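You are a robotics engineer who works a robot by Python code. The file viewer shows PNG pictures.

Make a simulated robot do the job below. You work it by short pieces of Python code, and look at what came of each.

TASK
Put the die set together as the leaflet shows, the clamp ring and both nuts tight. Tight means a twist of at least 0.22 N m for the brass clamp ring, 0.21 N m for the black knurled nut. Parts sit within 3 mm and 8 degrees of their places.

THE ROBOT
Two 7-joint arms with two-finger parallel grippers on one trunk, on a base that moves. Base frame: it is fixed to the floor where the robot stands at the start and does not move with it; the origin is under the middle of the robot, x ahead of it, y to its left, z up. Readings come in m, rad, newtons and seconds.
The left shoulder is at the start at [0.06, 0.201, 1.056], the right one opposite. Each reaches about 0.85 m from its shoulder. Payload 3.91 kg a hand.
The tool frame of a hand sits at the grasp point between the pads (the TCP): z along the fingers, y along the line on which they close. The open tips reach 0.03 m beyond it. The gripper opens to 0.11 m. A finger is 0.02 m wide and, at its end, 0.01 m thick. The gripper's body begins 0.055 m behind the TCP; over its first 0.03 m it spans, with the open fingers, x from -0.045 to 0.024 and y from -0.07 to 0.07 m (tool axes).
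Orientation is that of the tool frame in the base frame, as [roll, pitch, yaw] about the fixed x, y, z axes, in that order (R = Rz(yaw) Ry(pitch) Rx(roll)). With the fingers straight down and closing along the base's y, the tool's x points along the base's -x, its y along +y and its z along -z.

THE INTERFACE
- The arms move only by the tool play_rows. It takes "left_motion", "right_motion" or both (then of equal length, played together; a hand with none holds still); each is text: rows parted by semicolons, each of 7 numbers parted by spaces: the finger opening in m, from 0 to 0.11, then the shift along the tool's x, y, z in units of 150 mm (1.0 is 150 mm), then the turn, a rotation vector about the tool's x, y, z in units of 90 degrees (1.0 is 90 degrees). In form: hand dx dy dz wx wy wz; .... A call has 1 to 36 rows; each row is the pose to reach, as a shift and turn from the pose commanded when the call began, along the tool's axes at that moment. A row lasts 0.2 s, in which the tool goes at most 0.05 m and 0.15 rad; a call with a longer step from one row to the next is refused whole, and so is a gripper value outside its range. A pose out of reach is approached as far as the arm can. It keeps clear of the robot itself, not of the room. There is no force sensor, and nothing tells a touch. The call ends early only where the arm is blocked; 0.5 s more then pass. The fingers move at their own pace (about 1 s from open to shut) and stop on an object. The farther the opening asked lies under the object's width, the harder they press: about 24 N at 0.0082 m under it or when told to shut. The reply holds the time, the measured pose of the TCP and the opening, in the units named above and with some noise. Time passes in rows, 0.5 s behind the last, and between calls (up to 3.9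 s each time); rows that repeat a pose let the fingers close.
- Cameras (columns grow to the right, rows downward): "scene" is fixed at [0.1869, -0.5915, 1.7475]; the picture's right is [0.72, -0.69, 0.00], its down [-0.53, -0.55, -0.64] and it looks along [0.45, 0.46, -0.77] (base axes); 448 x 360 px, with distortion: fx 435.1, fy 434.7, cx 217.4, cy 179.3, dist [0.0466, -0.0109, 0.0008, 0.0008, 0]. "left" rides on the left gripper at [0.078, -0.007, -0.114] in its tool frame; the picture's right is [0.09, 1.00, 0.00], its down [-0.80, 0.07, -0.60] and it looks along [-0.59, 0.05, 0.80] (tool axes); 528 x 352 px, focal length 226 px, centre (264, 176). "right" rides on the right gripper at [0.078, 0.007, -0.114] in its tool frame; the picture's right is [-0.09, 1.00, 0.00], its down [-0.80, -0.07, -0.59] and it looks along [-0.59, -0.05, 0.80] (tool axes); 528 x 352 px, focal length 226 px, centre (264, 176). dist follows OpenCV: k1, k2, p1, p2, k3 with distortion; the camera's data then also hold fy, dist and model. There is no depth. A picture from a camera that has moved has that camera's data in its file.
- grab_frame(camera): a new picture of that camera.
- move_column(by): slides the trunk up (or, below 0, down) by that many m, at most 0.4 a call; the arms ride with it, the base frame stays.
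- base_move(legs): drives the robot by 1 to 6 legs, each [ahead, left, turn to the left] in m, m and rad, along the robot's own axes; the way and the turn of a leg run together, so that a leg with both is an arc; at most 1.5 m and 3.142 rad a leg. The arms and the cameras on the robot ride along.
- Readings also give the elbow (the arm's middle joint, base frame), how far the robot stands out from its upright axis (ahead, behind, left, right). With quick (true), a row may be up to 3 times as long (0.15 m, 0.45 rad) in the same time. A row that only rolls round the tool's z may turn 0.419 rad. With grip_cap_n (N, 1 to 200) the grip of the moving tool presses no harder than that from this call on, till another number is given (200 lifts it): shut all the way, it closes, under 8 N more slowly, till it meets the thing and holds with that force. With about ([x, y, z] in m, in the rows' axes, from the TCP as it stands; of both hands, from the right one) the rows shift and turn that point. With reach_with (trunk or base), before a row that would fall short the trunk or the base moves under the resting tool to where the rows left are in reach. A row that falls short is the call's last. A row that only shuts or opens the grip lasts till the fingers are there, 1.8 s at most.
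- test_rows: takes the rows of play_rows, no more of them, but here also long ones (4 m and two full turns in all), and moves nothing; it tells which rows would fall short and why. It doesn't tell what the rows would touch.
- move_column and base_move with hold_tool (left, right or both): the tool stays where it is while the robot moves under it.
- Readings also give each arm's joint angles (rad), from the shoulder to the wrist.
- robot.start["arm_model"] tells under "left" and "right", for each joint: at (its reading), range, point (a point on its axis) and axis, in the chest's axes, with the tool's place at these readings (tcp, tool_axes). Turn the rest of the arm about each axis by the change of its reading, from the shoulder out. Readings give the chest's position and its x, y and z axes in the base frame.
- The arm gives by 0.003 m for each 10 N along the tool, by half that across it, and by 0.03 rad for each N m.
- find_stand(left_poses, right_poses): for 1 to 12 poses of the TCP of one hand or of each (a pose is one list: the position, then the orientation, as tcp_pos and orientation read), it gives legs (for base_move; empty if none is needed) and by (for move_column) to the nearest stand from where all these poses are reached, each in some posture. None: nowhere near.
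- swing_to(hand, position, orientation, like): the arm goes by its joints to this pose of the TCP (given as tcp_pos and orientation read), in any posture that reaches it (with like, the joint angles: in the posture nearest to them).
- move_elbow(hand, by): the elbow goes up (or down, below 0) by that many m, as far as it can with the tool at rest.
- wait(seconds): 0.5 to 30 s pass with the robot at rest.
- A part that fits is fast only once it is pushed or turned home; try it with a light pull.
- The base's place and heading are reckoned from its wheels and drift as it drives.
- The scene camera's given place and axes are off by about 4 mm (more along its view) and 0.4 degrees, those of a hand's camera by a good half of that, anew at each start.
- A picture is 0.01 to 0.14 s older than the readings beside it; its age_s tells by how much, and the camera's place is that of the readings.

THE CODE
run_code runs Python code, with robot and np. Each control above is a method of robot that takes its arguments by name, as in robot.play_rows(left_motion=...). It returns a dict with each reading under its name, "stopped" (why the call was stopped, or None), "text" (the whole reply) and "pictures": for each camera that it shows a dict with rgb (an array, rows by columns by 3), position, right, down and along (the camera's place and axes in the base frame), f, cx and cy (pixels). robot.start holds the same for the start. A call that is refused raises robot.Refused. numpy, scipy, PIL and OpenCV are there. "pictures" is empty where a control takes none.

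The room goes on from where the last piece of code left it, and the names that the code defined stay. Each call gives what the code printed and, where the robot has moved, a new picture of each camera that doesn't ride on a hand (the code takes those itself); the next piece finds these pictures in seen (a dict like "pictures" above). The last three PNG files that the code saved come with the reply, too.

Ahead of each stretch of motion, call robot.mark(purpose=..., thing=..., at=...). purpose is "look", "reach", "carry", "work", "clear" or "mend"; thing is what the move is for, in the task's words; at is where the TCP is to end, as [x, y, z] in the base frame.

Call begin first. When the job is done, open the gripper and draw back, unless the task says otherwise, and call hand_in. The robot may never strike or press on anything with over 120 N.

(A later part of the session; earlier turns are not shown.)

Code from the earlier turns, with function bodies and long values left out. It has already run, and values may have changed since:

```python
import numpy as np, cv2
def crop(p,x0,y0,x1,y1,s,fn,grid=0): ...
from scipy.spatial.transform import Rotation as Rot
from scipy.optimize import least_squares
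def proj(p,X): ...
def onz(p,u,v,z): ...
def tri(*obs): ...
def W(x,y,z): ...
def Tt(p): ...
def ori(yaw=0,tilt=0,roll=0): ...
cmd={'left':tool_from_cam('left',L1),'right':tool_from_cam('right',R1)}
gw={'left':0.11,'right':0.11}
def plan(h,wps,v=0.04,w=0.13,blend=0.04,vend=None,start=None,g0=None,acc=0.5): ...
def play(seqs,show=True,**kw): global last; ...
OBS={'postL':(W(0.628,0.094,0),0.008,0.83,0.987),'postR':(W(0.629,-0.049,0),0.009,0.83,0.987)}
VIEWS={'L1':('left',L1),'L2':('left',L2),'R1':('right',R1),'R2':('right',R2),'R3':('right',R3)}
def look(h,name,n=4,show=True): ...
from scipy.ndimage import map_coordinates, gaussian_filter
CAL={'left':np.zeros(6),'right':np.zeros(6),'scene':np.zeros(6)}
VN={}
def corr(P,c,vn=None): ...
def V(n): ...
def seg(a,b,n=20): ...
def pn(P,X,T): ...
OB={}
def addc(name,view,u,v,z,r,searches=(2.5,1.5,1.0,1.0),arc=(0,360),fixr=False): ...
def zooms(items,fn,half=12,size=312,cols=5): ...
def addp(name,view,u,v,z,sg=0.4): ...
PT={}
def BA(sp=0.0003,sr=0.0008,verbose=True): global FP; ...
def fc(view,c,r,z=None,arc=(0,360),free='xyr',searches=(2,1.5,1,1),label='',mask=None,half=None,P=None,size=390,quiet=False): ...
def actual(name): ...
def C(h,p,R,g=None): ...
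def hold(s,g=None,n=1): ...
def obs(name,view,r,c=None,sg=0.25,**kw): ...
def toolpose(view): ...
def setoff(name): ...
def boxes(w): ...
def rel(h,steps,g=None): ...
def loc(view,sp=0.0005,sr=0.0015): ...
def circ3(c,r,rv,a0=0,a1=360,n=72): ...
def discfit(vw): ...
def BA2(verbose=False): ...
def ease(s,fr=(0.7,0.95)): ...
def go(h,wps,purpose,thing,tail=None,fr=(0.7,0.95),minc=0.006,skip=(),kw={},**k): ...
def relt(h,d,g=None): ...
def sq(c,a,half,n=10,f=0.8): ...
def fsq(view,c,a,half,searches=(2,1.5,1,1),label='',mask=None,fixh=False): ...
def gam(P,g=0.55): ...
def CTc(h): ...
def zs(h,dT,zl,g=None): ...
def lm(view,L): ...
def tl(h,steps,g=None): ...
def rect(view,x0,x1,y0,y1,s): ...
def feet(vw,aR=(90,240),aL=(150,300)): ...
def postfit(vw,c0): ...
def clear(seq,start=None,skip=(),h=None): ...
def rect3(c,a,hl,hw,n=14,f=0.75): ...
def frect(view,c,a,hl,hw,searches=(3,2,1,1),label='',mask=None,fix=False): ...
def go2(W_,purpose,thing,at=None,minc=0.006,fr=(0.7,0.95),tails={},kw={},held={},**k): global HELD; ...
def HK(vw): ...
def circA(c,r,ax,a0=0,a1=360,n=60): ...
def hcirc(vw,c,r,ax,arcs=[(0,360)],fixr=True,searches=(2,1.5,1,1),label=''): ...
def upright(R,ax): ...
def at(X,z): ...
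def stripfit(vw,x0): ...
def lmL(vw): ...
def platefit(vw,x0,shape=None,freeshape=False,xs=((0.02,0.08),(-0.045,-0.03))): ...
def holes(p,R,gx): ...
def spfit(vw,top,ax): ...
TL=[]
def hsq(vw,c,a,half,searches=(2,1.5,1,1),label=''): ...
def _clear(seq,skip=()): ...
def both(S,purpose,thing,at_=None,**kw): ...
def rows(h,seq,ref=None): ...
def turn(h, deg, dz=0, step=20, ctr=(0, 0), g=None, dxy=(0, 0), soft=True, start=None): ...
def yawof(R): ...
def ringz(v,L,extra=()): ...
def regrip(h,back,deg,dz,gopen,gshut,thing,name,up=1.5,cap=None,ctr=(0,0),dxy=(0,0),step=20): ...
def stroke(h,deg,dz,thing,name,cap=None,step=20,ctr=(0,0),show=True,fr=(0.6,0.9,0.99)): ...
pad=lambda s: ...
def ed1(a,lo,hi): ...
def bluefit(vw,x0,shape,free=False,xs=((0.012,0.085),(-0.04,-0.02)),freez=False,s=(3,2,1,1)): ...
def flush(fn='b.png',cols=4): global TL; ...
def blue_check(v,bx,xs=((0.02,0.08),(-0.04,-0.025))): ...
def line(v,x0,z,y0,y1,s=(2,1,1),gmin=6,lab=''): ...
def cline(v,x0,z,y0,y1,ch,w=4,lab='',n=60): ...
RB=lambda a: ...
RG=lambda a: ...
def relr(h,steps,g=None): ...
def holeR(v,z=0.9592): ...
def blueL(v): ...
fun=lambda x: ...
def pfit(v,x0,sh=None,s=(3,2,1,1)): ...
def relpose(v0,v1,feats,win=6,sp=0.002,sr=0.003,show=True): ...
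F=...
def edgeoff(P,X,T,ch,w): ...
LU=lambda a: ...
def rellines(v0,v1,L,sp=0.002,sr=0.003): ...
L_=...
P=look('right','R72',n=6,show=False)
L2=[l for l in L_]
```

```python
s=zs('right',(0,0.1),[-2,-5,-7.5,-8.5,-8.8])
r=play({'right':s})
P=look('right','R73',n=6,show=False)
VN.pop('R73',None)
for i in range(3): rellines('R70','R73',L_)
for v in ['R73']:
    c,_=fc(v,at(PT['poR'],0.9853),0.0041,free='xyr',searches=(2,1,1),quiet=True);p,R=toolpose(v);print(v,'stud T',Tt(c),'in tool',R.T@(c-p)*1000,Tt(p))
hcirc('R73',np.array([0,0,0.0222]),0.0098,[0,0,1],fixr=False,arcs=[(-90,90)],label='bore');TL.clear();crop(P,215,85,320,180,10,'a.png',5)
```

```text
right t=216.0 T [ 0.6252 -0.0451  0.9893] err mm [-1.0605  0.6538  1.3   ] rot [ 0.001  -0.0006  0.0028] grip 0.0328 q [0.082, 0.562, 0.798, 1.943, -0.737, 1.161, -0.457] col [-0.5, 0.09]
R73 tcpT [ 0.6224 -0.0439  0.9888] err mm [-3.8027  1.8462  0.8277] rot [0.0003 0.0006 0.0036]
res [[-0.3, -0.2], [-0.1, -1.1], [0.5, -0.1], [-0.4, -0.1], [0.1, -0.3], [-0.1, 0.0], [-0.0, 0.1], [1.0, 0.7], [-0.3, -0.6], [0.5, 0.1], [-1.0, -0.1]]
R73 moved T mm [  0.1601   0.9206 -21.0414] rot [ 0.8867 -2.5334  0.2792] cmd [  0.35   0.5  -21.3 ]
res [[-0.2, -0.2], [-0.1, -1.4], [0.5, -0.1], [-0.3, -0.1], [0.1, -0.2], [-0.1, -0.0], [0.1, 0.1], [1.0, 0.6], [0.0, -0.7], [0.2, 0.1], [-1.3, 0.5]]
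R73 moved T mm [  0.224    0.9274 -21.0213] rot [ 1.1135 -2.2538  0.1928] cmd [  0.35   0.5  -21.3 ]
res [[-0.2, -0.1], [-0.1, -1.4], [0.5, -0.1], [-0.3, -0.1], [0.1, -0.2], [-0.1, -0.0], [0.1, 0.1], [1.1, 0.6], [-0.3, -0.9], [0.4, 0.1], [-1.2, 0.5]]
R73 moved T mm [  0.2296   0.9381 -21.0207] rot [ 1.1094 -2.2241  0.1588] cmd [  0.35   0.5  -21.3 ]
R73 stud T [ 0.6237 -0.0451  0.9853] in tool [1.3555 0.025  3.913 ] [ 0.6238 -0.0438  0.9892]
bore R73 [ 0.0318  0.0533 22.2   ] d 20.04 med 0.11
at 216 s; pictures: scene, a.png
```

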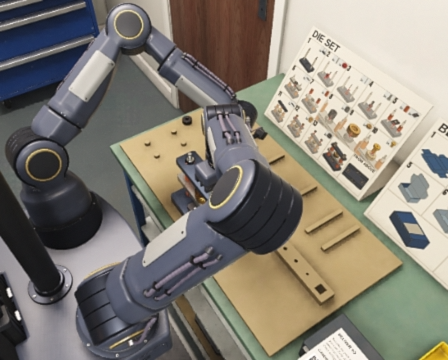

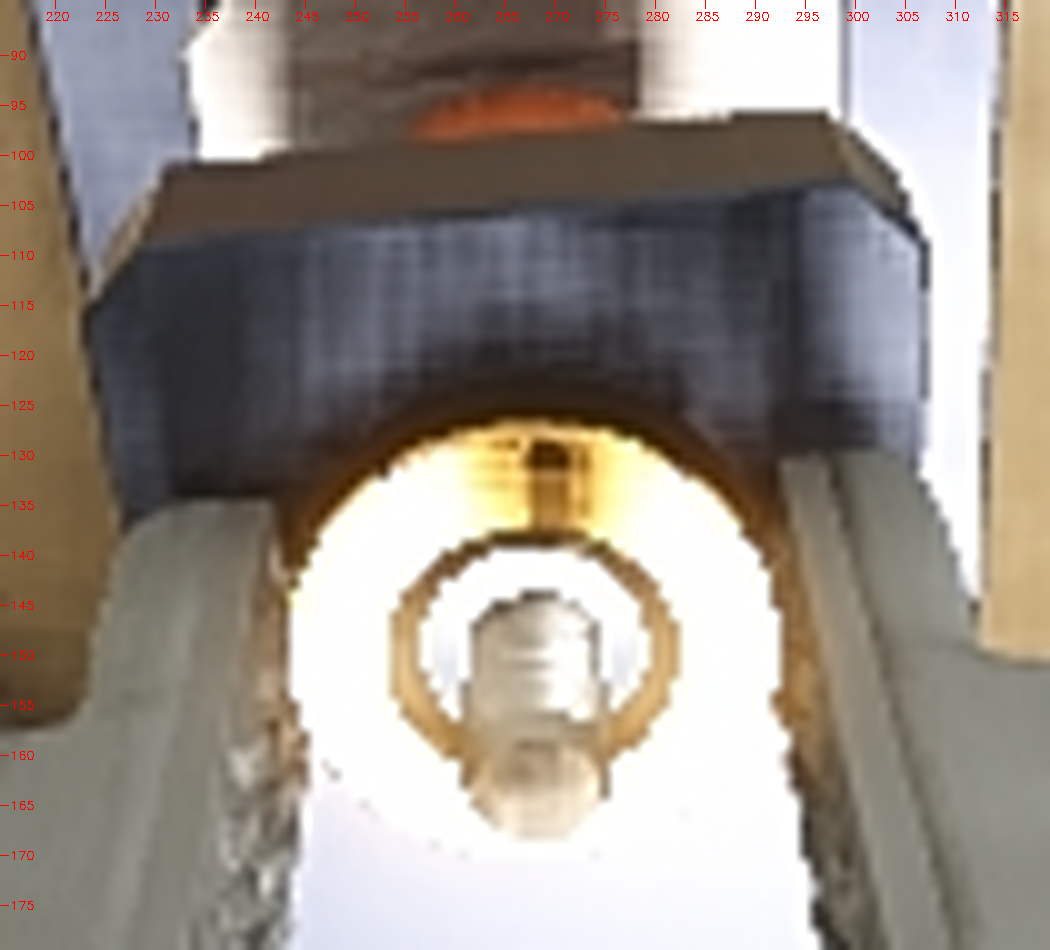

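```python
OBS['bushR']=(at(PT['poR'],0),0.017,0.959,0.9685)
axL=np.array([0.1362,-0.0022,0.9907]);cL=np.array([0,0,0.0219]);HB=0.0245
pR=cmd['right'][0];pL=cmd['left'][0]
s0=rel('right',[(0,0,0.3)],0.05);s0+=hold(s0)
g0=gw['right'];c0=cmd['right'];cmd['right']=(s0[-1][0],s0[-1][1]);gw['right']=0.05
sR=s0+plan('right',[(at(pR,1.045),None,0.05),(W(0.60,-0.28,1.06),None,0.05)],blend=0.05,vend=0.34)
cmd['right']=c0;gw['right']=g0
Rl=ori(-180,8);tgt=at(PT['poL'],0.9716)-Rl@(cL+HB*axL);print(Tt(tgt),Rl@axL)
wL=[(at(pL,0.90)+W(0.003,0,0),None,None),C('left',W(0.722,0.068,1.055),Rl),C('left',at(tgt,1.055),Rl),C('left',tgt,Rl)]
sL=ease(plan('left',wL,blend=0.04,vend=0.25,v=0.036))
sL=[(cmd['left'][0],cmd['left'][1],gw['left'])]*2+sL
HELD=0.034;print(len(sL),clear(sL))
n=max(len(sR),len(sL))
for a,b in zip(pad(sR),pad(sL)): print(Tt(a[0]).round(3),Tt(b[0]).round(3),np.linalg.norm(a[0]-b[0]).round(3))
r=both({'left':sL,'right':sR},'carry','brass flanged bush')
P=look('left','L55',n=8,show=False);crop(P,0,0,528,230,3,'a.png',20);crop(P,230,95,295,175,14,'b.png',5)
```

```text
[0.6277 0.0987 1.0178] [-0.0025  0.0027 -1.    ]
15 (0.0091, 'studL', 'f2', 14)
[ 0.626 -0.046  0.988] [0.719 0.062 0.857] 0.193
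[ 0.626 -0.046  0.988] [0.719 0.062 0.857] 0.193
[ 0.626 -0.046  1.007] [0.72  0.062 0.874] 0.195
[ 0.625 -0.055  1.042] [0.722 0.062 0.91 ] 0.201
[ 0.621 -0.092  1.048] [0.722 0.063 0.945] 0.211
[ 0.617 -0.129  1.05 ] [0.723 0.063 0.98 ] 0.231
[ 0.613 -0.167  1.053] [0.723 0.064 1.016] 0.259
[ 0.608 -0.204  1.055] [0.718 0.067 1.05 ] 0.292
[ 0.604 -0.242  1.058] [0.685 0.077 1.054] 0.329
[ 0.601 -0.267  1.059] [0.652 0.088 1.054] 0.359
[ 0.6  -0.28  1.06] [0.631 0.095 1.043] 0.377
[ 0.6  -0.28  1.06] [0.629 0.096 1.026] 0.378
[ 0.6  -0.28  1.06] [0.629 0.096 1.02 ] 0.379
[ 0.6  -0.28  1.06] [0.629 0.096 1.017] 0.379
[ 0.6  -0.28  1.06] [0.629 0.096 1.017] 0.379
every row is in reach
left t=219.6 T [0.6276 0.0987 1.0189] err mm [-1.5842  3.0363  1.9128] rot [-0.0036  0.0014  0.0012] grip 0.0329 q [0.126, 0.508, 0.754, 1.833, -0.557, 1.318, -2.251] col [-0.5, 0.09]
right t=219.6 T [ 0.5979 -0.2793  1.061 ] err mm [-2.148   0.6783  1.    ] rot [0.001  0.0016 0.0028] grip 0.0502 q [0.754, -0.045, 0.693, 1.962, -0.344, 1.21, -1.506] col [-0.5, 0.09]
L55 tcpT [0.627  0.0982 1.0174] err mm [-2.1913  2.5788  0.4463] rot [-0.0021  0.0017  0.0023]
at 220 s; pictures: scene, a.png, b.png
```

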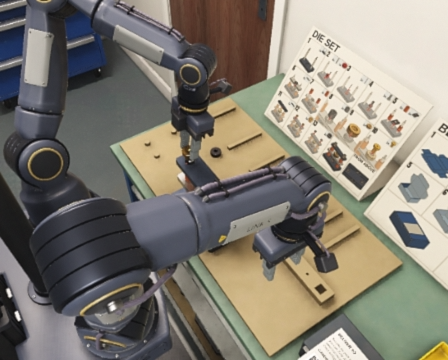

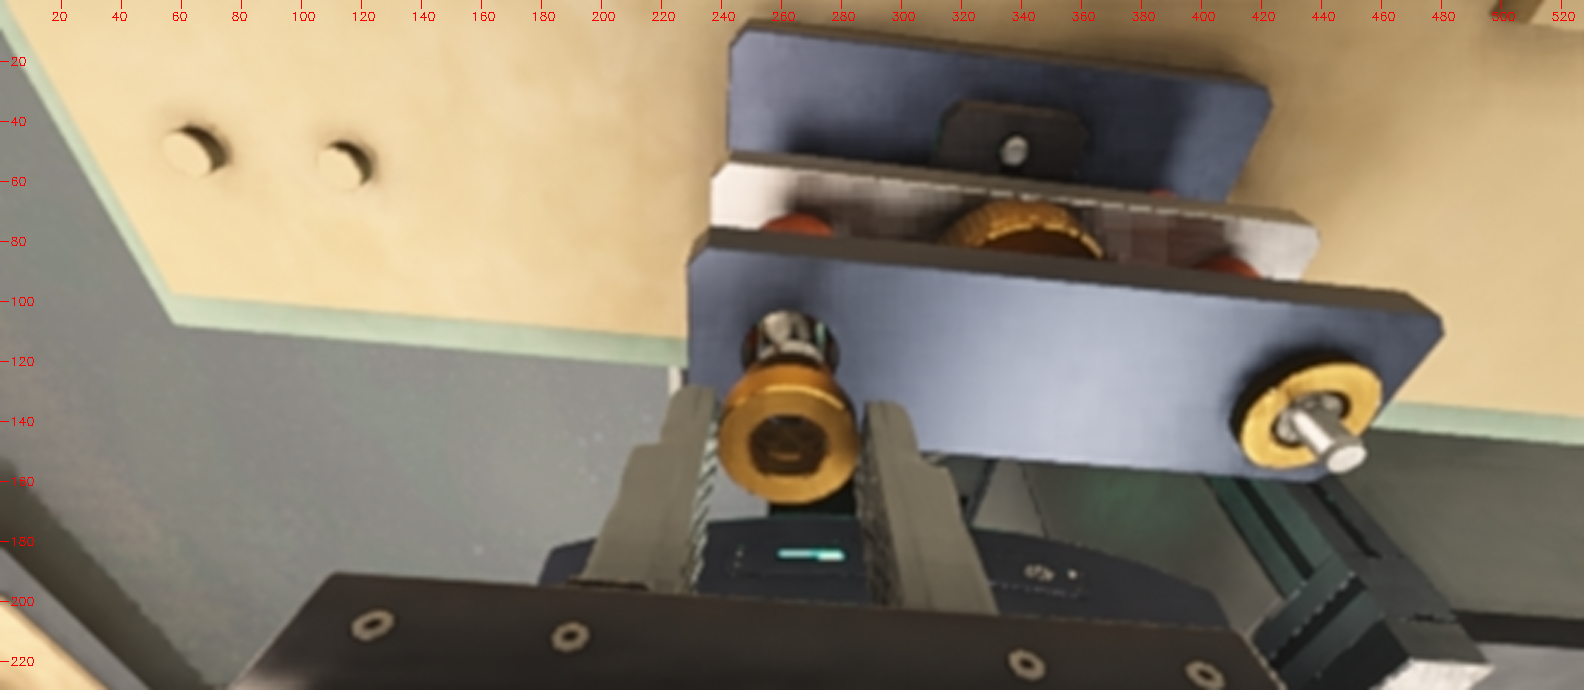

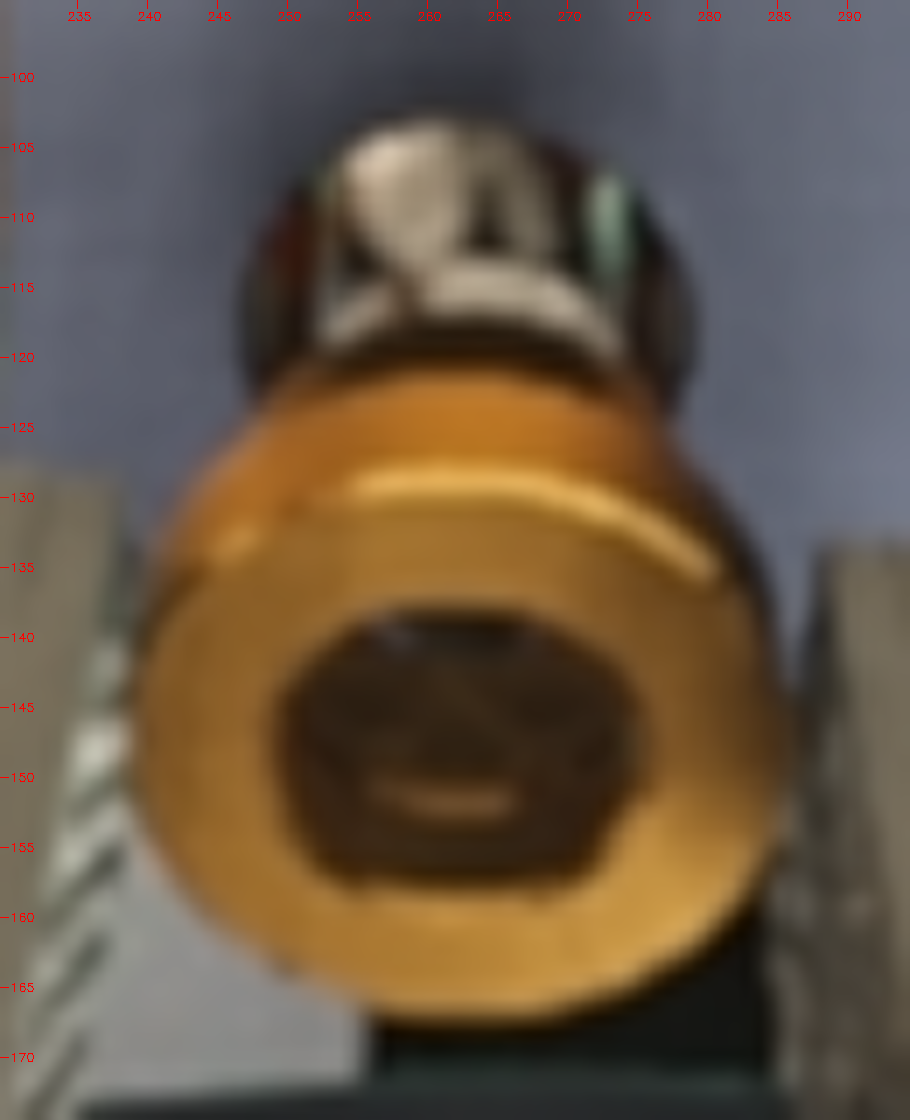

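```python
def locL(v):
    for k in [k for k in OB if k[1]==v]: OB.pop(k)
    VN.pop(v,None)
    obs('poR',v,0.004,free='xy',searches=(3,2,1,1),quiet=True,sg=0.2);obs('pF2',v,0.0035,searches=(3,2,1,1),quiet=True,sg=0.3)
    loc(v,0.0008,0.0015);p,R=toolpose(v);P=VIEWS[v][1]
    print(v,'vis tcp',Tt(p),'err',Tt(p-P['cmd'][0])*1000,'rot',Tt(Rot.from_matrix(R@P['cmd'][1].T).as_rotvec())*1000);return p,R
v='L55';p,R=locL(v)
fc(v,PT['hL'],0.0134,arc=[(-100,-35),(35,100)],free='xy',label='hole')
fc(v,at(PT['poL'],0.9661),0.009,arc=(-60,60),free='xy',label='post')
fc(v,at(PT['poL'],0.9676),0.0075,arc=(-50,50),free='xy',label='post')
fc(v,at(PT['poR'],0.9676),0.017,free='xyz',label='bushR')
for vv in ['L54','L55']:
    c=hcirc(vv,cL,0.0171,axL,fixr=False,arcs=[(-50,50),(110,250)],label='top')
    c2=hcirc(vv,cL+0.009*axL,0.0171,axL,fixr=True,arcs=[(-60,60)],label='low')
print('top',Tt(p+R@c),'bottom',Tt(p+R@(c+HB*axL)))
flush(cols=5)
```

```text
d mm [1.82 1.41 0.  ]
   d mm [0.7  0.69 0.  ]
loc L55 [-0.7484  0.0626  1.0298 -1.0899 -0.6467 -1.1185] res [-0.3  0.7  0.6 -1. ]
L55 vis tcp [0.6262 0.0982 1.0185] err [-2.9345  2.5     1.4737] rot [-3.0337  0.8194  1.2204]
hole L55 T [0.6247 0.0983 0.9594] d 26.80 med 0.14
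post L55 T [0.6252 0.098  0.9661] d 18.00 med 0.24
post L55 T [0.6242 0.0971 0.9676] d 15.00 med 0.16
bushR L55 T [ 0.6242 -0.0452  0.9669] d 34.00 med 0.29
top L54 [ 0.0482 -0.0018 21.8934] d 34.48 med 0.13
low L54 [ 0.3971  0.0598 30.9304] d 34.20 med 0.11
top L55 [ 0.0106  0.3856 21.8994] d 34.34 med 0.15
low L55 [ 0.5015 -0.0531 30.9158] d 34.20 med 0.18
top [0.6232 0.0977 0.9968] bottom [0.6232 0.0978 0.9723]
at 220 s; pictures: b.png
```

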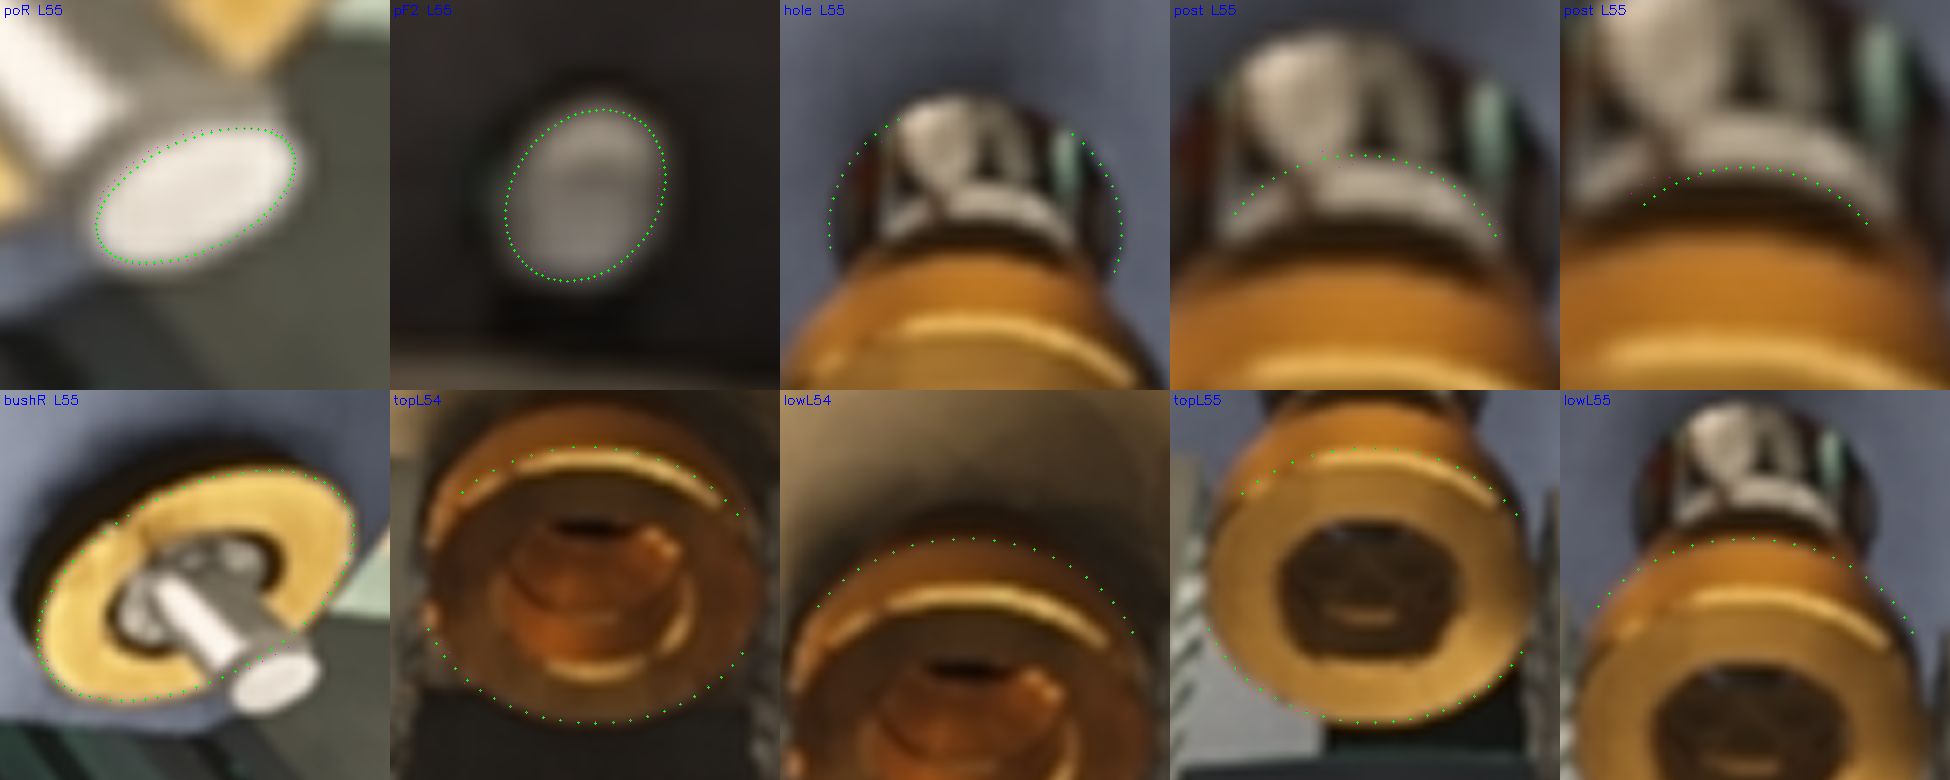

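```python
PT['hL']=W(0.6248,0.0990,0.9590);PT['chL']=at(PT['poL'],0.9661);PT['bR']=at(PT['poR'],0.9672)
def locL2(v,post=True):
    locL(v)
    obs('hL',v,0.0134,arc=[(-100,-35),(35,100)],free='xy',quiet=True,sg=0.25)
    if post: obs('chL',v,0.009,arc=(-60,60),free='xy',quiet=True,sg=0.4)
    obs('bR',v,0.017,free='xy',quiet=True,sg=0.5)
    loc(v,0.0008,0.0015);p,R=toolpose(v);P=VIEWS[v][1]
    print(v,'vis tcp',Tt(p),'err',Tt(p-P['cmd'][0])*1000,'rot',Tt(Rot.from_matrix(R@P['cmd'][1].T).as_rotvec())*1000);return p,R
p,R=locL2('L55');TL.clear()
cL=np.array([0.00003,0.0001,0.0219])
print('top',Tt(p+R@cL),'bottom',Tt(p+R@(cL+HB*axL)))
fc(v,PT['hL'],0.0134,arc=[(-100,-35),(35,100)],free='xy',label='hole')
fc(v,at(PT['poL'],0.9661),0.009,arc=(-60,60),free='xy',label='post')
fc(v,at(PT['poL'],0.9676),0.0075,arc=(-50,50),free='xy',label='post')
fc(v,at(PT['poR'],0.9676),0.017,free='xyz',label='bushR')
cline(v,0.6528,0.9590,-0.05,0.11,RB,w=2,lab='plate +x edge');TL.clear()
```

```text
d mm [1.82 1.41 0.  ]
   d mm [0.7  0.69 0.  ]
loc L55 [-0.7484  0.0626  1.0298 -1.0899 -0.6467 -1.1185] res [-0.3  0.7  0.6 -1. ]
L55 vis tcp [0.6262 0.0982 1.0185] err [-2.9345  2.5     1.4737] rot [-3.0337  0.8194  1.2204]
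   d mm [-0.36 -0.71  0.  ]
   d mm [ 0.63 -0.67  0.  ]
   d mm [0.04 0.23 0.  ]
loc L55 [-0.2562  0.6199  1.5597 -1.6078 -0.2809 -1.0994] res [-0.3  0.4  1.6 -0.1 -0.5 -1.4 -0.5  1.8  0.5  0.1]
L55 vis tcp [0.6266 0.0988 1.019 ] err [-2.5553  3.1375  2.0032] rot [-3.6103  1.0832  1.2394]
top [0.6236 0.0987 0.9973] bottom [0.6236 0.0987 0.9728]
hole L55 T [0.6246 0.0989 0.959 ] d 26.80 med 0.14
post L55 T [0.6253 0.0987 0.9661] d 18.00 med 0.26
post L55 T [0.6243 0.0977 0.9676] d 15.00 med 0.14
bushR L55 T [ 0.6246 -0.0446  0.9675] d 34.00 med 0.27
L55 plate +x edge x 0.6530 slope 0.0000 rms 0.10 n 60
at 220 s; pictures: none, as the robot has not moved
```

```python
robot.mark(purpose='carry',thing='brass flanged bush',at=(tgt-[0,0,0.029]).tolist())
r=play({'left':rel('left',[(0.7,0.05,-1.2),(1.1,0.1,-3.2),(1.1,0.1,-6.5),(1.1,0.1,-8.8)])})
v='L56';P=look('left',v,n=8,show=False);crop(P,230,95,295,175,14,'a.png',5)
p,R=locL2(v,post=False)
print('top',Tt(p+R@cL),'bottom',Tt(p+R@(cL+HB*axL)))
c=hcirc(v,cL,0.0171,axL,fixr=False,arcs=[(-50,50),(110,250)],label='top');flush(cols=5)
```

```text
left t=220.8 T [0.6276 0.0995 1.0103] err mm [-2.6365  3.7595  2.1128] rot [-0.0036  0.0024  0.0012] grip 0.0329 q [0.126, 0.525, 0.744, 1.845, -0.574, 1.293, -2.243] col [-0.5, 0.09]
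L56 tcpT [0.6282 0.0979 1.0075] err mm [-2.0861  2.1115 -0.6672] rot [-0.0034  0.0003  0.0016]
   d mm [1.09 0.1  0.  ]
   d mm [ 0.76 -0.44  0.  ]
loc L56 [-0.524   0.6265  0.5031  0.0157  0.0555 -0.2393] res [ 0.   0.2 -0.3 -0.1]
L56 vis tcp [0.6276 0.0984 1.008 ] err [-2.7173  2.63   -0.1641] rot [-3.3833  0.3922  1.3302]
   d mm [-0.29 -0.83  0.  ]
   d mm [0.02 0.01 0.  ]
loc L56 [ 0.0422  1.1975  0.9181 -0.8463  0.5688 -0.5625] res [ 0.1  0.1  0.7  1.  -1.1 -0.6  0.1  0.1]
L56 vis tcp [0.628  0.0991 1.0084] err [-2.2676  3.2942  0.2502] rot [-4.3253  0.7376  1.0075]
top [0.625  0.0989 0.9867] bottom [0.625  0.0989 0.9622]
top L56 [-0.032   0.4322 21.9093] d 34.37 med 0.14
at 221 s; pictures: scene, a.png, b.png
```

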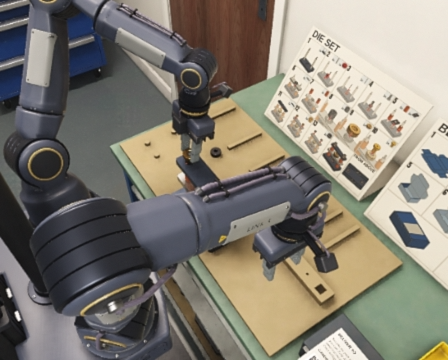

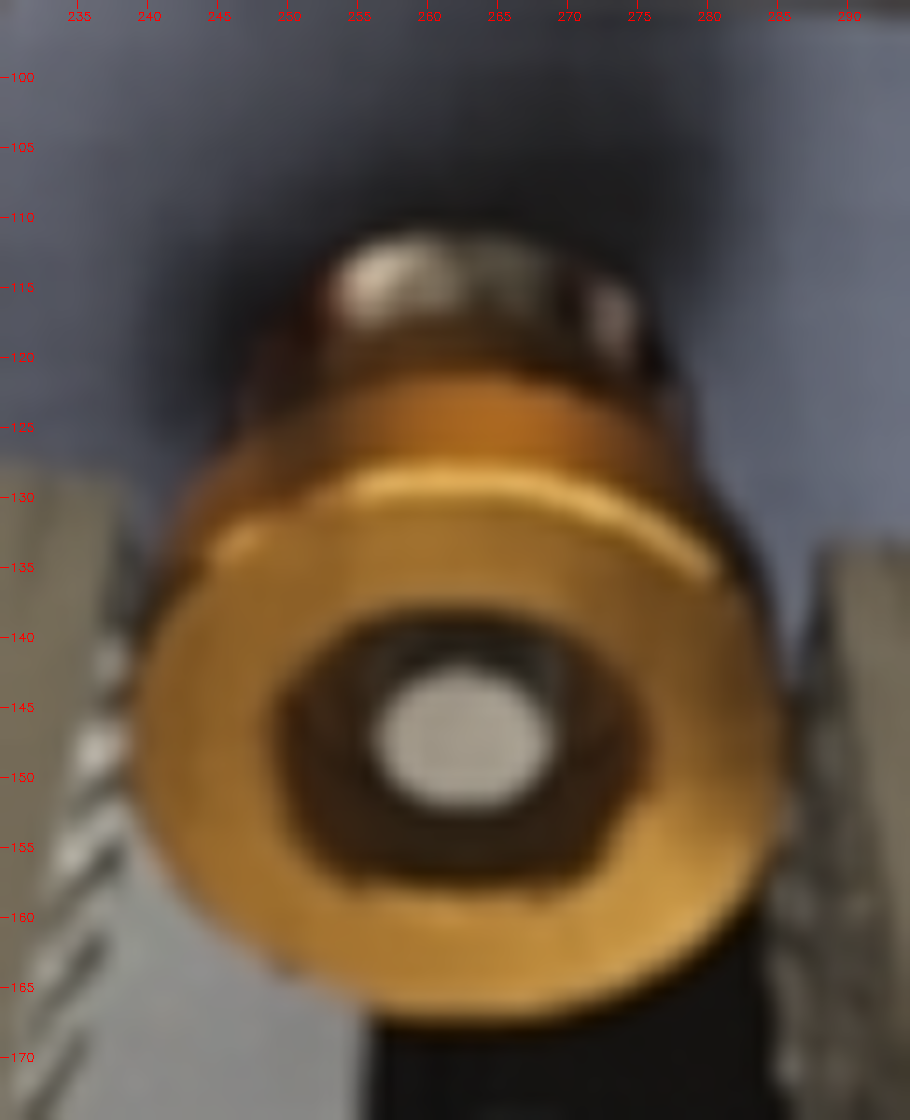

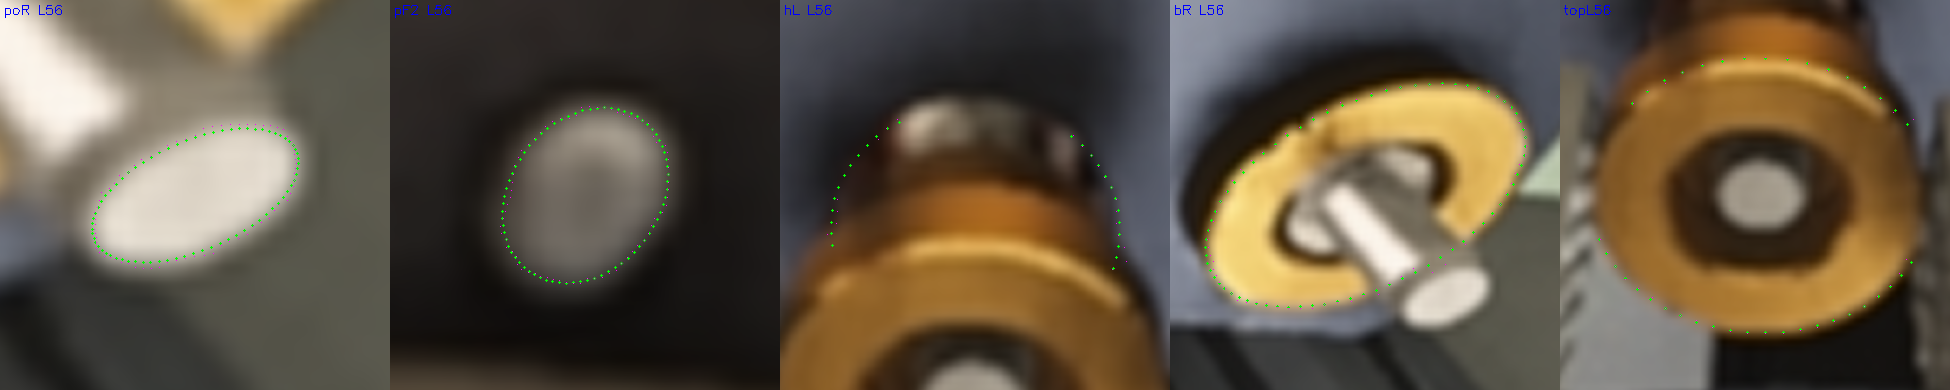

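```python
def locL3(v):
    for k in [k for k in OB if k[1]==v]: OB.pop(k)
    VN.pop(v,None)
    obs('poL',v,0.0041,free='xyr',searches=(3,2,1,1),quiet=True,sg=0.15)
    obs('poR',v,0.0042,free='xy',searches=(4,3,2,1,1),quiet=True,sg=0.2);obs('pF2',v,0.0035,searches=(3,2,1,1),quiet=True,sg=0.3)
    loc(v,0.0008,0.0015);p,R=toolpose(v);P=VIEWS[v][1]
    print(v,'vis tcp',Tt(p),'err',Tt(p-P['cmd'][0])*1000,'rot',Tt(Rot.from_matrix(R@P['cmd'][1].T).as_rotvec())*1000)
    print('top',Tt(p+R@cL),'bottom',Tt(p+R@(cL+HB*axL)));return p,R
locL3('L56');TL.clear()
r=play({'left':rel('left',[(0,0,-2),(0,0,-5),(0,0,-7.5),(0,0,-8.5)])})
v='L57';P=look('left',v,n=8,show=False);crop(P,230,95,295,175,14,'a.png',5)
p,R=locL3(v);c=hcirc(v,cL,0.0171,axL,fixr=False,arcs=[(-50,50),(110,250)],label='top');flush(cols=5)
```

```text
d mm [ 1.21 -1.22  0.  ]
   d mm [1.09 0.07 0.  ]
   d mm [ 0.76 -0.44  0.  ]
loc L56 [-0.1288  1.2773  1.0618 -0.4687  0.2866  0.4365] res [-0.6  0.2  0.1 -0.4  1.1  0.6]
L56 vis tcp [0.6278 0.0991 1.0086] err [-2.4513  3.3406  0.3942] rot [-3.9022  0.5284  2.0062]
top [0.6248 0.099  0.9869] bottom [0.6248 0.099  0.9624]
left t=221.9 T [0.6284 0.0991 1.0014] err mm [-1.8371  3.3001  1.7128] rot [-0.0036  0.0014  0.0022] grip 0.0329 q [0.126, 0.538, 0.735, 1.857, -0.586, 1.274, -2.236] col [-0.5, 0.09]
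L57 tcpT [0.6274 0.0983 1.0005] err mm [-2.8435  2.5302  0.7889] rot [-0.0022  0.0021  0.0027]
   d mm [-0.18 -0.94  0.  ]
   d mm [-0.12 -0.21  0.  ]
   d mm [-0.75  0.05  0.  ]
loc L57 [ 0.7405  0.8102  0.4849 -0.9996 -0.7912 -0.0017] res [-0.5  0.2 -0.2 -0.1  2.5 -0.5]
L57 vis tcp [0.628  0.0992 1.001 ] err [-2.2639  3.4617  1.2714] rot [-2.9871  1.1452  2.7088]
top [0.625  0.0991 0.9793] bottom [0.625  0.0991 0.9548]
top L57 [-0.0504  0.2803 21.9115] d 34.51 med 0.14
at 222 s; pictures: scene, a.png, b.png
```

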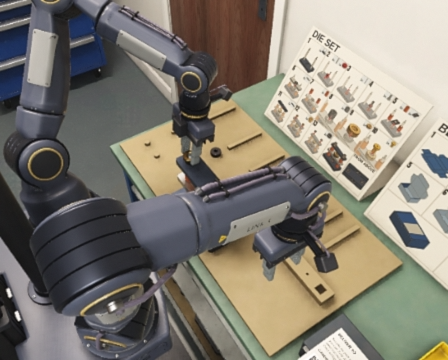

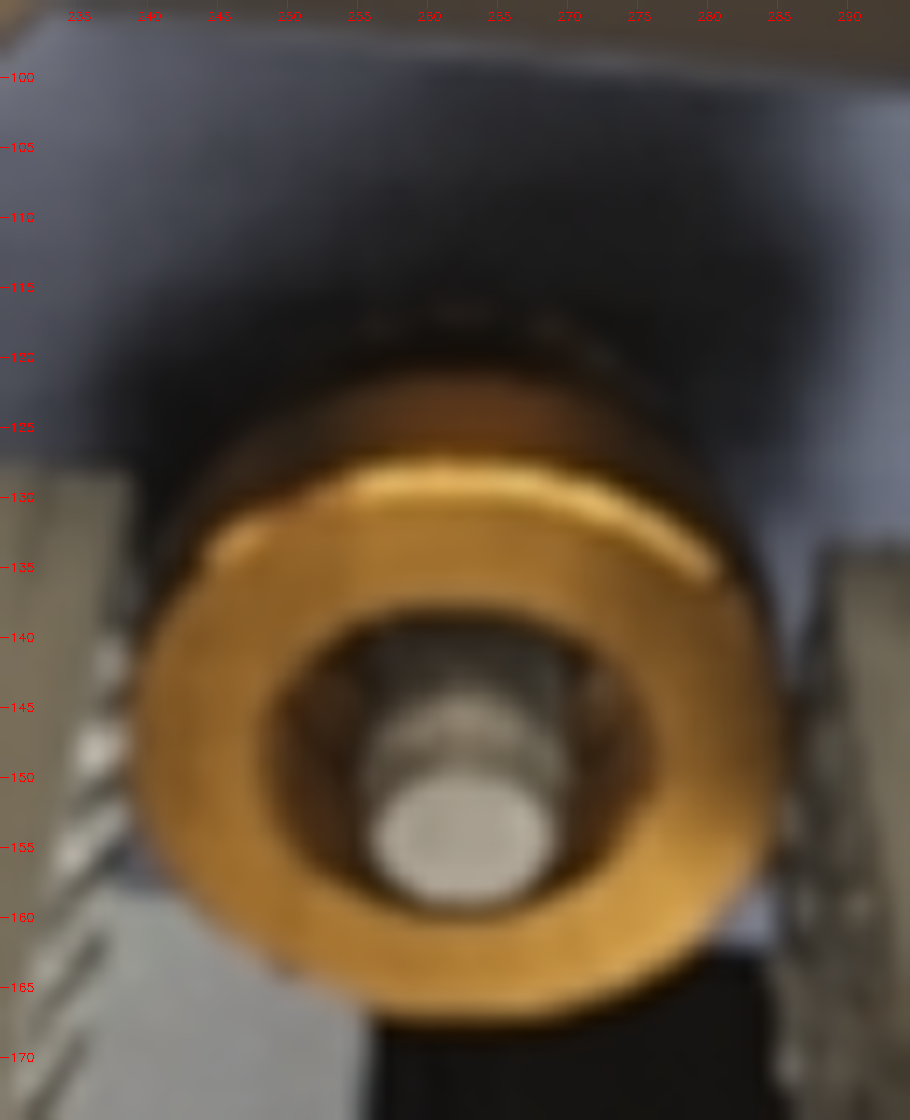

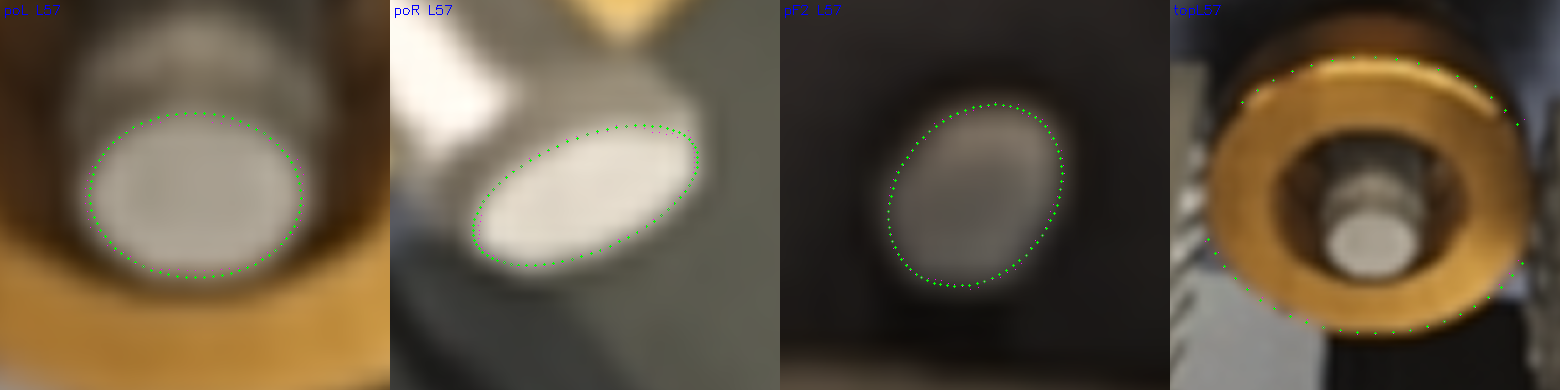

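```python
s=rel('left',[(0,0,-2.5),(0,0,-6),(0,0,-9),(0,0,-10.3)]);s+=hold(s,0.05,1)
r=play({'left':s})
v='L58';P=look('left',v,n=8,show=False);crop(P,200,70,528,200,5,'a.png',10)
for k in [k for k in OB if k[1]==v]: OB.pop(k)
obs('poL',v,0.0041,free='xyr',searches=(3,2,1,1),quiet=True,sg=0.15);obs('pF2',v,0.0035,searches=(3,2,1,1),quiet=True,sg=0.3);obs('poR',v,0.0042,free='xy',searches=(4,3,2,1,1),quiet=True,sg=0.2)
loc(v,0.0008,0.0015);print(Tt(toolpose(v)[0]))
fc(v,W(0.6248,0.0990,0.9676),0.0171,free='yz',arc=[(-50,50),(110,160),(200,250)],label='bushL')
fc(v,W(0.6247,-0.0449,0.9676),0.0171,free='yz',label='bushR');flush(cols=5)
```

```text
left t=223.4 T [0.6294 0.0992 0.9903] err mm [-0.8545  3.486   0.9128] rot [-0.0036  0.0024  0.0012] grip 0.0504 q [0.127, 0.555, 0.724, 1.869, -0.604, 1.248, -2.229] col [-0.5, 0.09]
L58 tcpT [0.6286 0.0994 0.9924] err mm [-1.6826  3.6155  2.9767] rot [-0.001   0.0031  0.0004]
   d mm [-1.33  0.18  0.  ]
   d mm [-0.29  0.36  0.  ]
   d mm [-1.26 -1.9   0.  ]
loc L58 [-0.1624 -0.2564 -1.617  -0.4672 -0.0753 -0.4218] res [-0.1 -0.   1.9  0.4 -0.3 -0.3]
[0.6285 0.0991 0.9907]
bushL L58 T [0.6248 0.099  0.967 ] d 34.20 med 0.23
bushR L58 T [ 0.6247 -0.0446  0.9677] d 34.20 med 0.29
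at 223 s; pictures: scene, a.png, b.png
```

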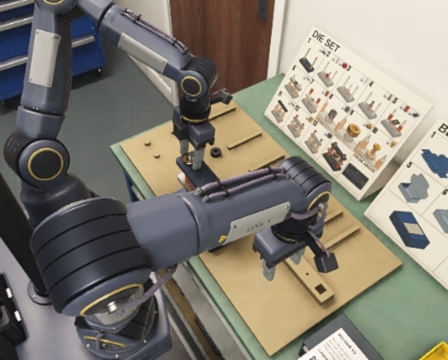

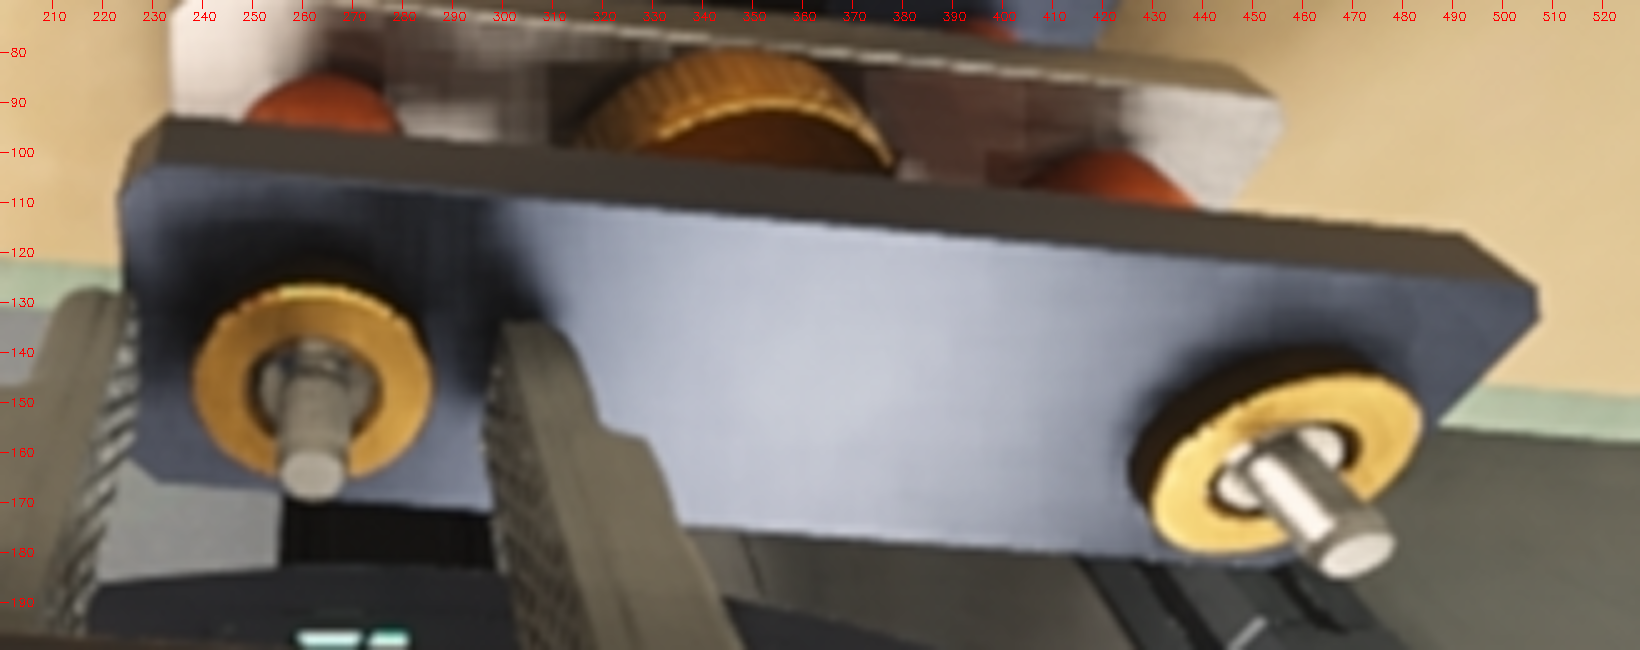

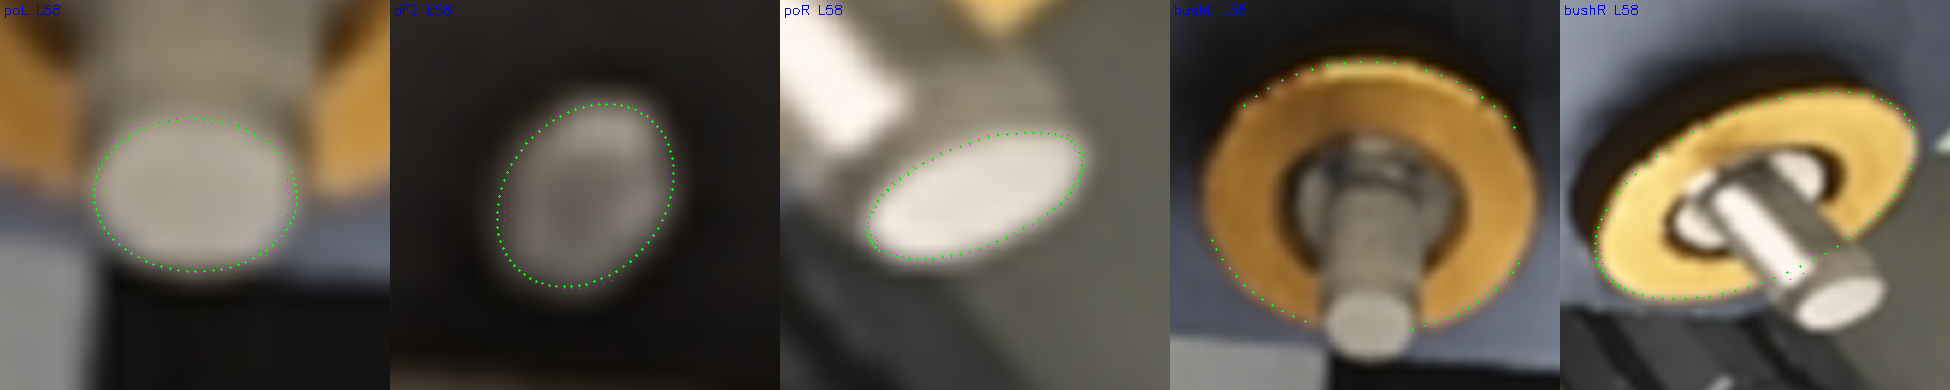

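```python
ob=[]
for v in ['L29','L31','L35','R57','L27','L53']:
    arc={'L27':(60,250),'L53':(100,330)}.get(v,(0,360))
    c,r_=fc(v,PT['nut2'],0.0152,arc=arc,searches=(4,3,2,1,1),label='nut2');ob.append((V(v),*proj(V(v),c)[0]))
X,e=tri(*ob);print(Tt(X),e)
flush(cols=6)
ob1=[]
for v in ['L33','R57','R56']:
    c,r_=fc(v,PT['nut1'],0.0152,searches=(4,3,2,1,1),label='nut1');ob1.append((V(v),*proj(V(v),c)[0]));print(Tt(onz(*ob1[-1],X[2])))
flush('c.png',cols=3)
crop(VIEWS['L53'][1],0,0,90,80,12,'a.png',10)
```

```text
nut2 L29 T [0.7641 0.2011 0.8257] d 30.69 med 0.13
nut2 L31 T [0.764  0.2011 0.8257] d 30.81 med 0.15
nut2 L35 T [0.7641 0.2013 0.8257] d 30.67 med 0.13
nut2 R57 T [0.7641 0.201  0.8257] d 31.00 med 0.15
nut2 L27 T [0.7651 0.2002 0.8257] d 32.77 med 0.28
nut2 L53 T [0.7626 0.2009 0.8257] d 30.67 med 0.12
[0.7635 0.2004 0.8266] [0.3, 0.4, 0.2, 0.1, 0.8, 0.7]
nut1 L33 T [0.765  0.3673 0.8257] d 31.58 med 0.17
[0.7646 0.3657 0.8266]
nut1 R57 T [0.764  0.3666 0.8257] d 31.56 med 0.19
[0.7632 0.3655 0.8266]
nut1 R56 T [0.7658 0.3683 0.8257] d 31.57 med 0.18
[0.7651 0.3671 0.8266]
at 223 s; pictures: c.png, a.png
```

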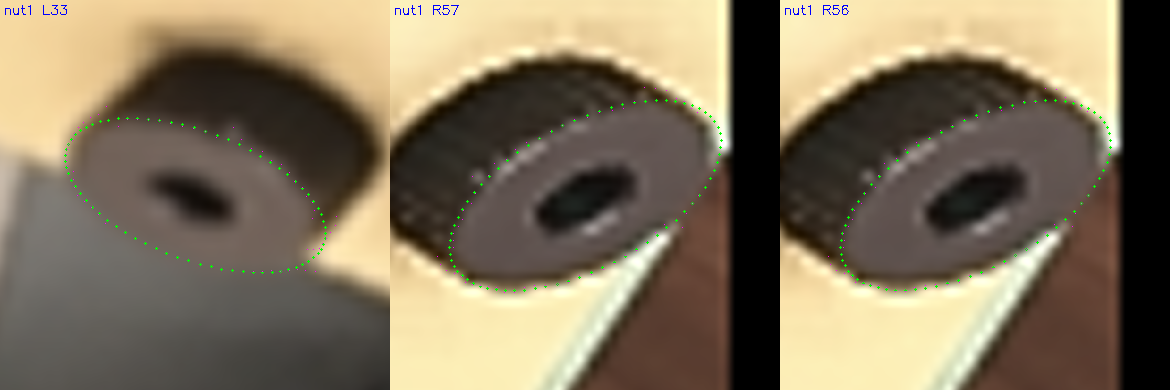

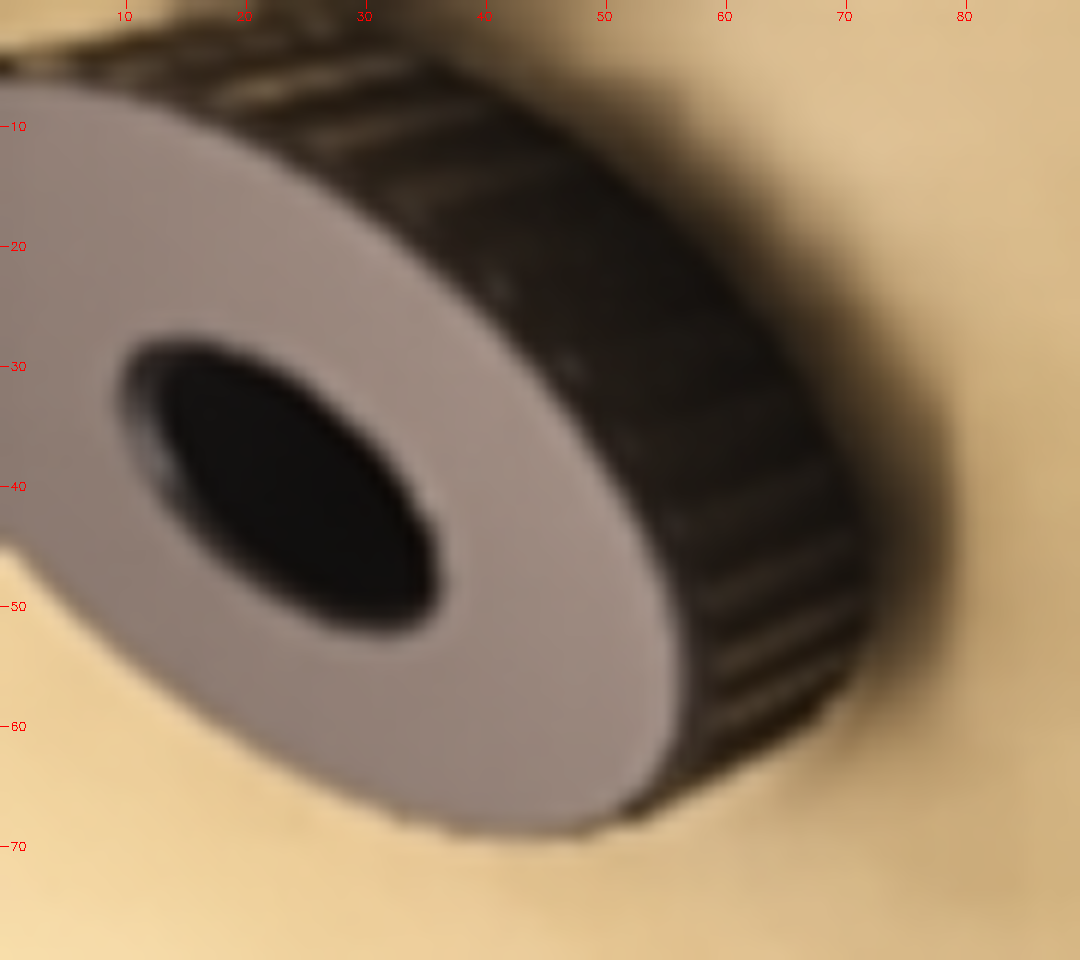

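```python
PT['nut2']=W(0.7635,0.2004,0.8266);PT['nut1']=W(0.764,0.366,0.8266)
OBS['bushL']=(at(PT['poL'],0),0.017,0.959,0.9685)
def lead(h,steps):
    # steps: list of (p,R,g) taken as single rows; returns rows and start for plan
    return [(p,R,g) for p,R,g in steps]
pL,RL=cmd['left']
R1=C('left',None,ori(-180,0))[1];Rh=RL@Rot.from_rotvec(Rot.from_matrix(RL.T@R1).as_rotvec()*0.35).as_matrix()
s1=[(at(pL,1.005),Rh,0.05),(at(pL,1.033)+W(0.004,0.003,0),R1,0.05)]
wL=[C('left',W(0.72,0.17,1.03),ori(-105),0.05),C('left',at(PT['nut2'],0.94),ori(-45),0.05),C('left',at(PT['nut2'],0.848),ori(-35),0.05)]
s2=ease(plan('left',wL,blend=0.05,vend=0.34,w=0.28,acc=0.8,start=(s1[-1][0],s1[-1][1]),g0=0.05))
sL=s1+s2;HELD=0;print(len(sL),clear(sL[1:]))
for b in sL: print(Tt(b[0]).round(3),round(yawof(b[1])))
r=both({'left':sL},'reach','black knurled nut')
P=look('left','L59',n=8,show=False);crop(P,0,0,528,230,3,'a.png',20)
p,R=toolpose('L59');c=R.T@(PT['nut2']-p);print(c*1000)
c=hcirc('L59',c,0.0153,[0,0,1],fixr=False,label='top',searches=(3,2,1,1));hcirc('L59',c,0.0058,[0,0,1],fixr=False,label='hole')
hcirc('L59',c+[0,0,0.0135],0.016,[0,0,1],arcs=[(-60,60)],label='foot');flush()
```

```text
16 (0.0253, 'studL', 'f1', 1)
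[0.63  0.096 1.005] -180
[0.634 0.099 1.033] -180
[0.649 0.11  1.032] -167
[0.667 0.124 1.032] -152
[0.685 0.139 1.031] -136
[0.703 0.153 1.03 ] -120
[0.721 0.166 1.025] -105
[0.733 0.175 1.005] -89
[0.744 0.183 0.982] -73
[0.756 0.191 0.959] -58
[0.765 0.197 0.926] -44
[0.765 0.197 0.887] -39
[0.765 0.197 0.86 ] -36
[0.765 0.197 0.851] -35
[0.765 0.197 0.848] -35
[0.765 0.197 0.847] -35
every row is in reach
Traceback (most recent call last):
  File "code180", line 13, in <module>
    r=both({'left':sL},'reach','black knurled nut')
  File "code117", line 7, in both
    return play(S,**kw)
  File "code9", line 64, in play
    r=robot.play_rows(**{h+'_motion':rows(h,s[i:i+36]) for h,s in seqs.items()},**kw); last=r
Refused: row 3 steps farther than a row can; nothing moved
at 223 s; pictures: scene
```

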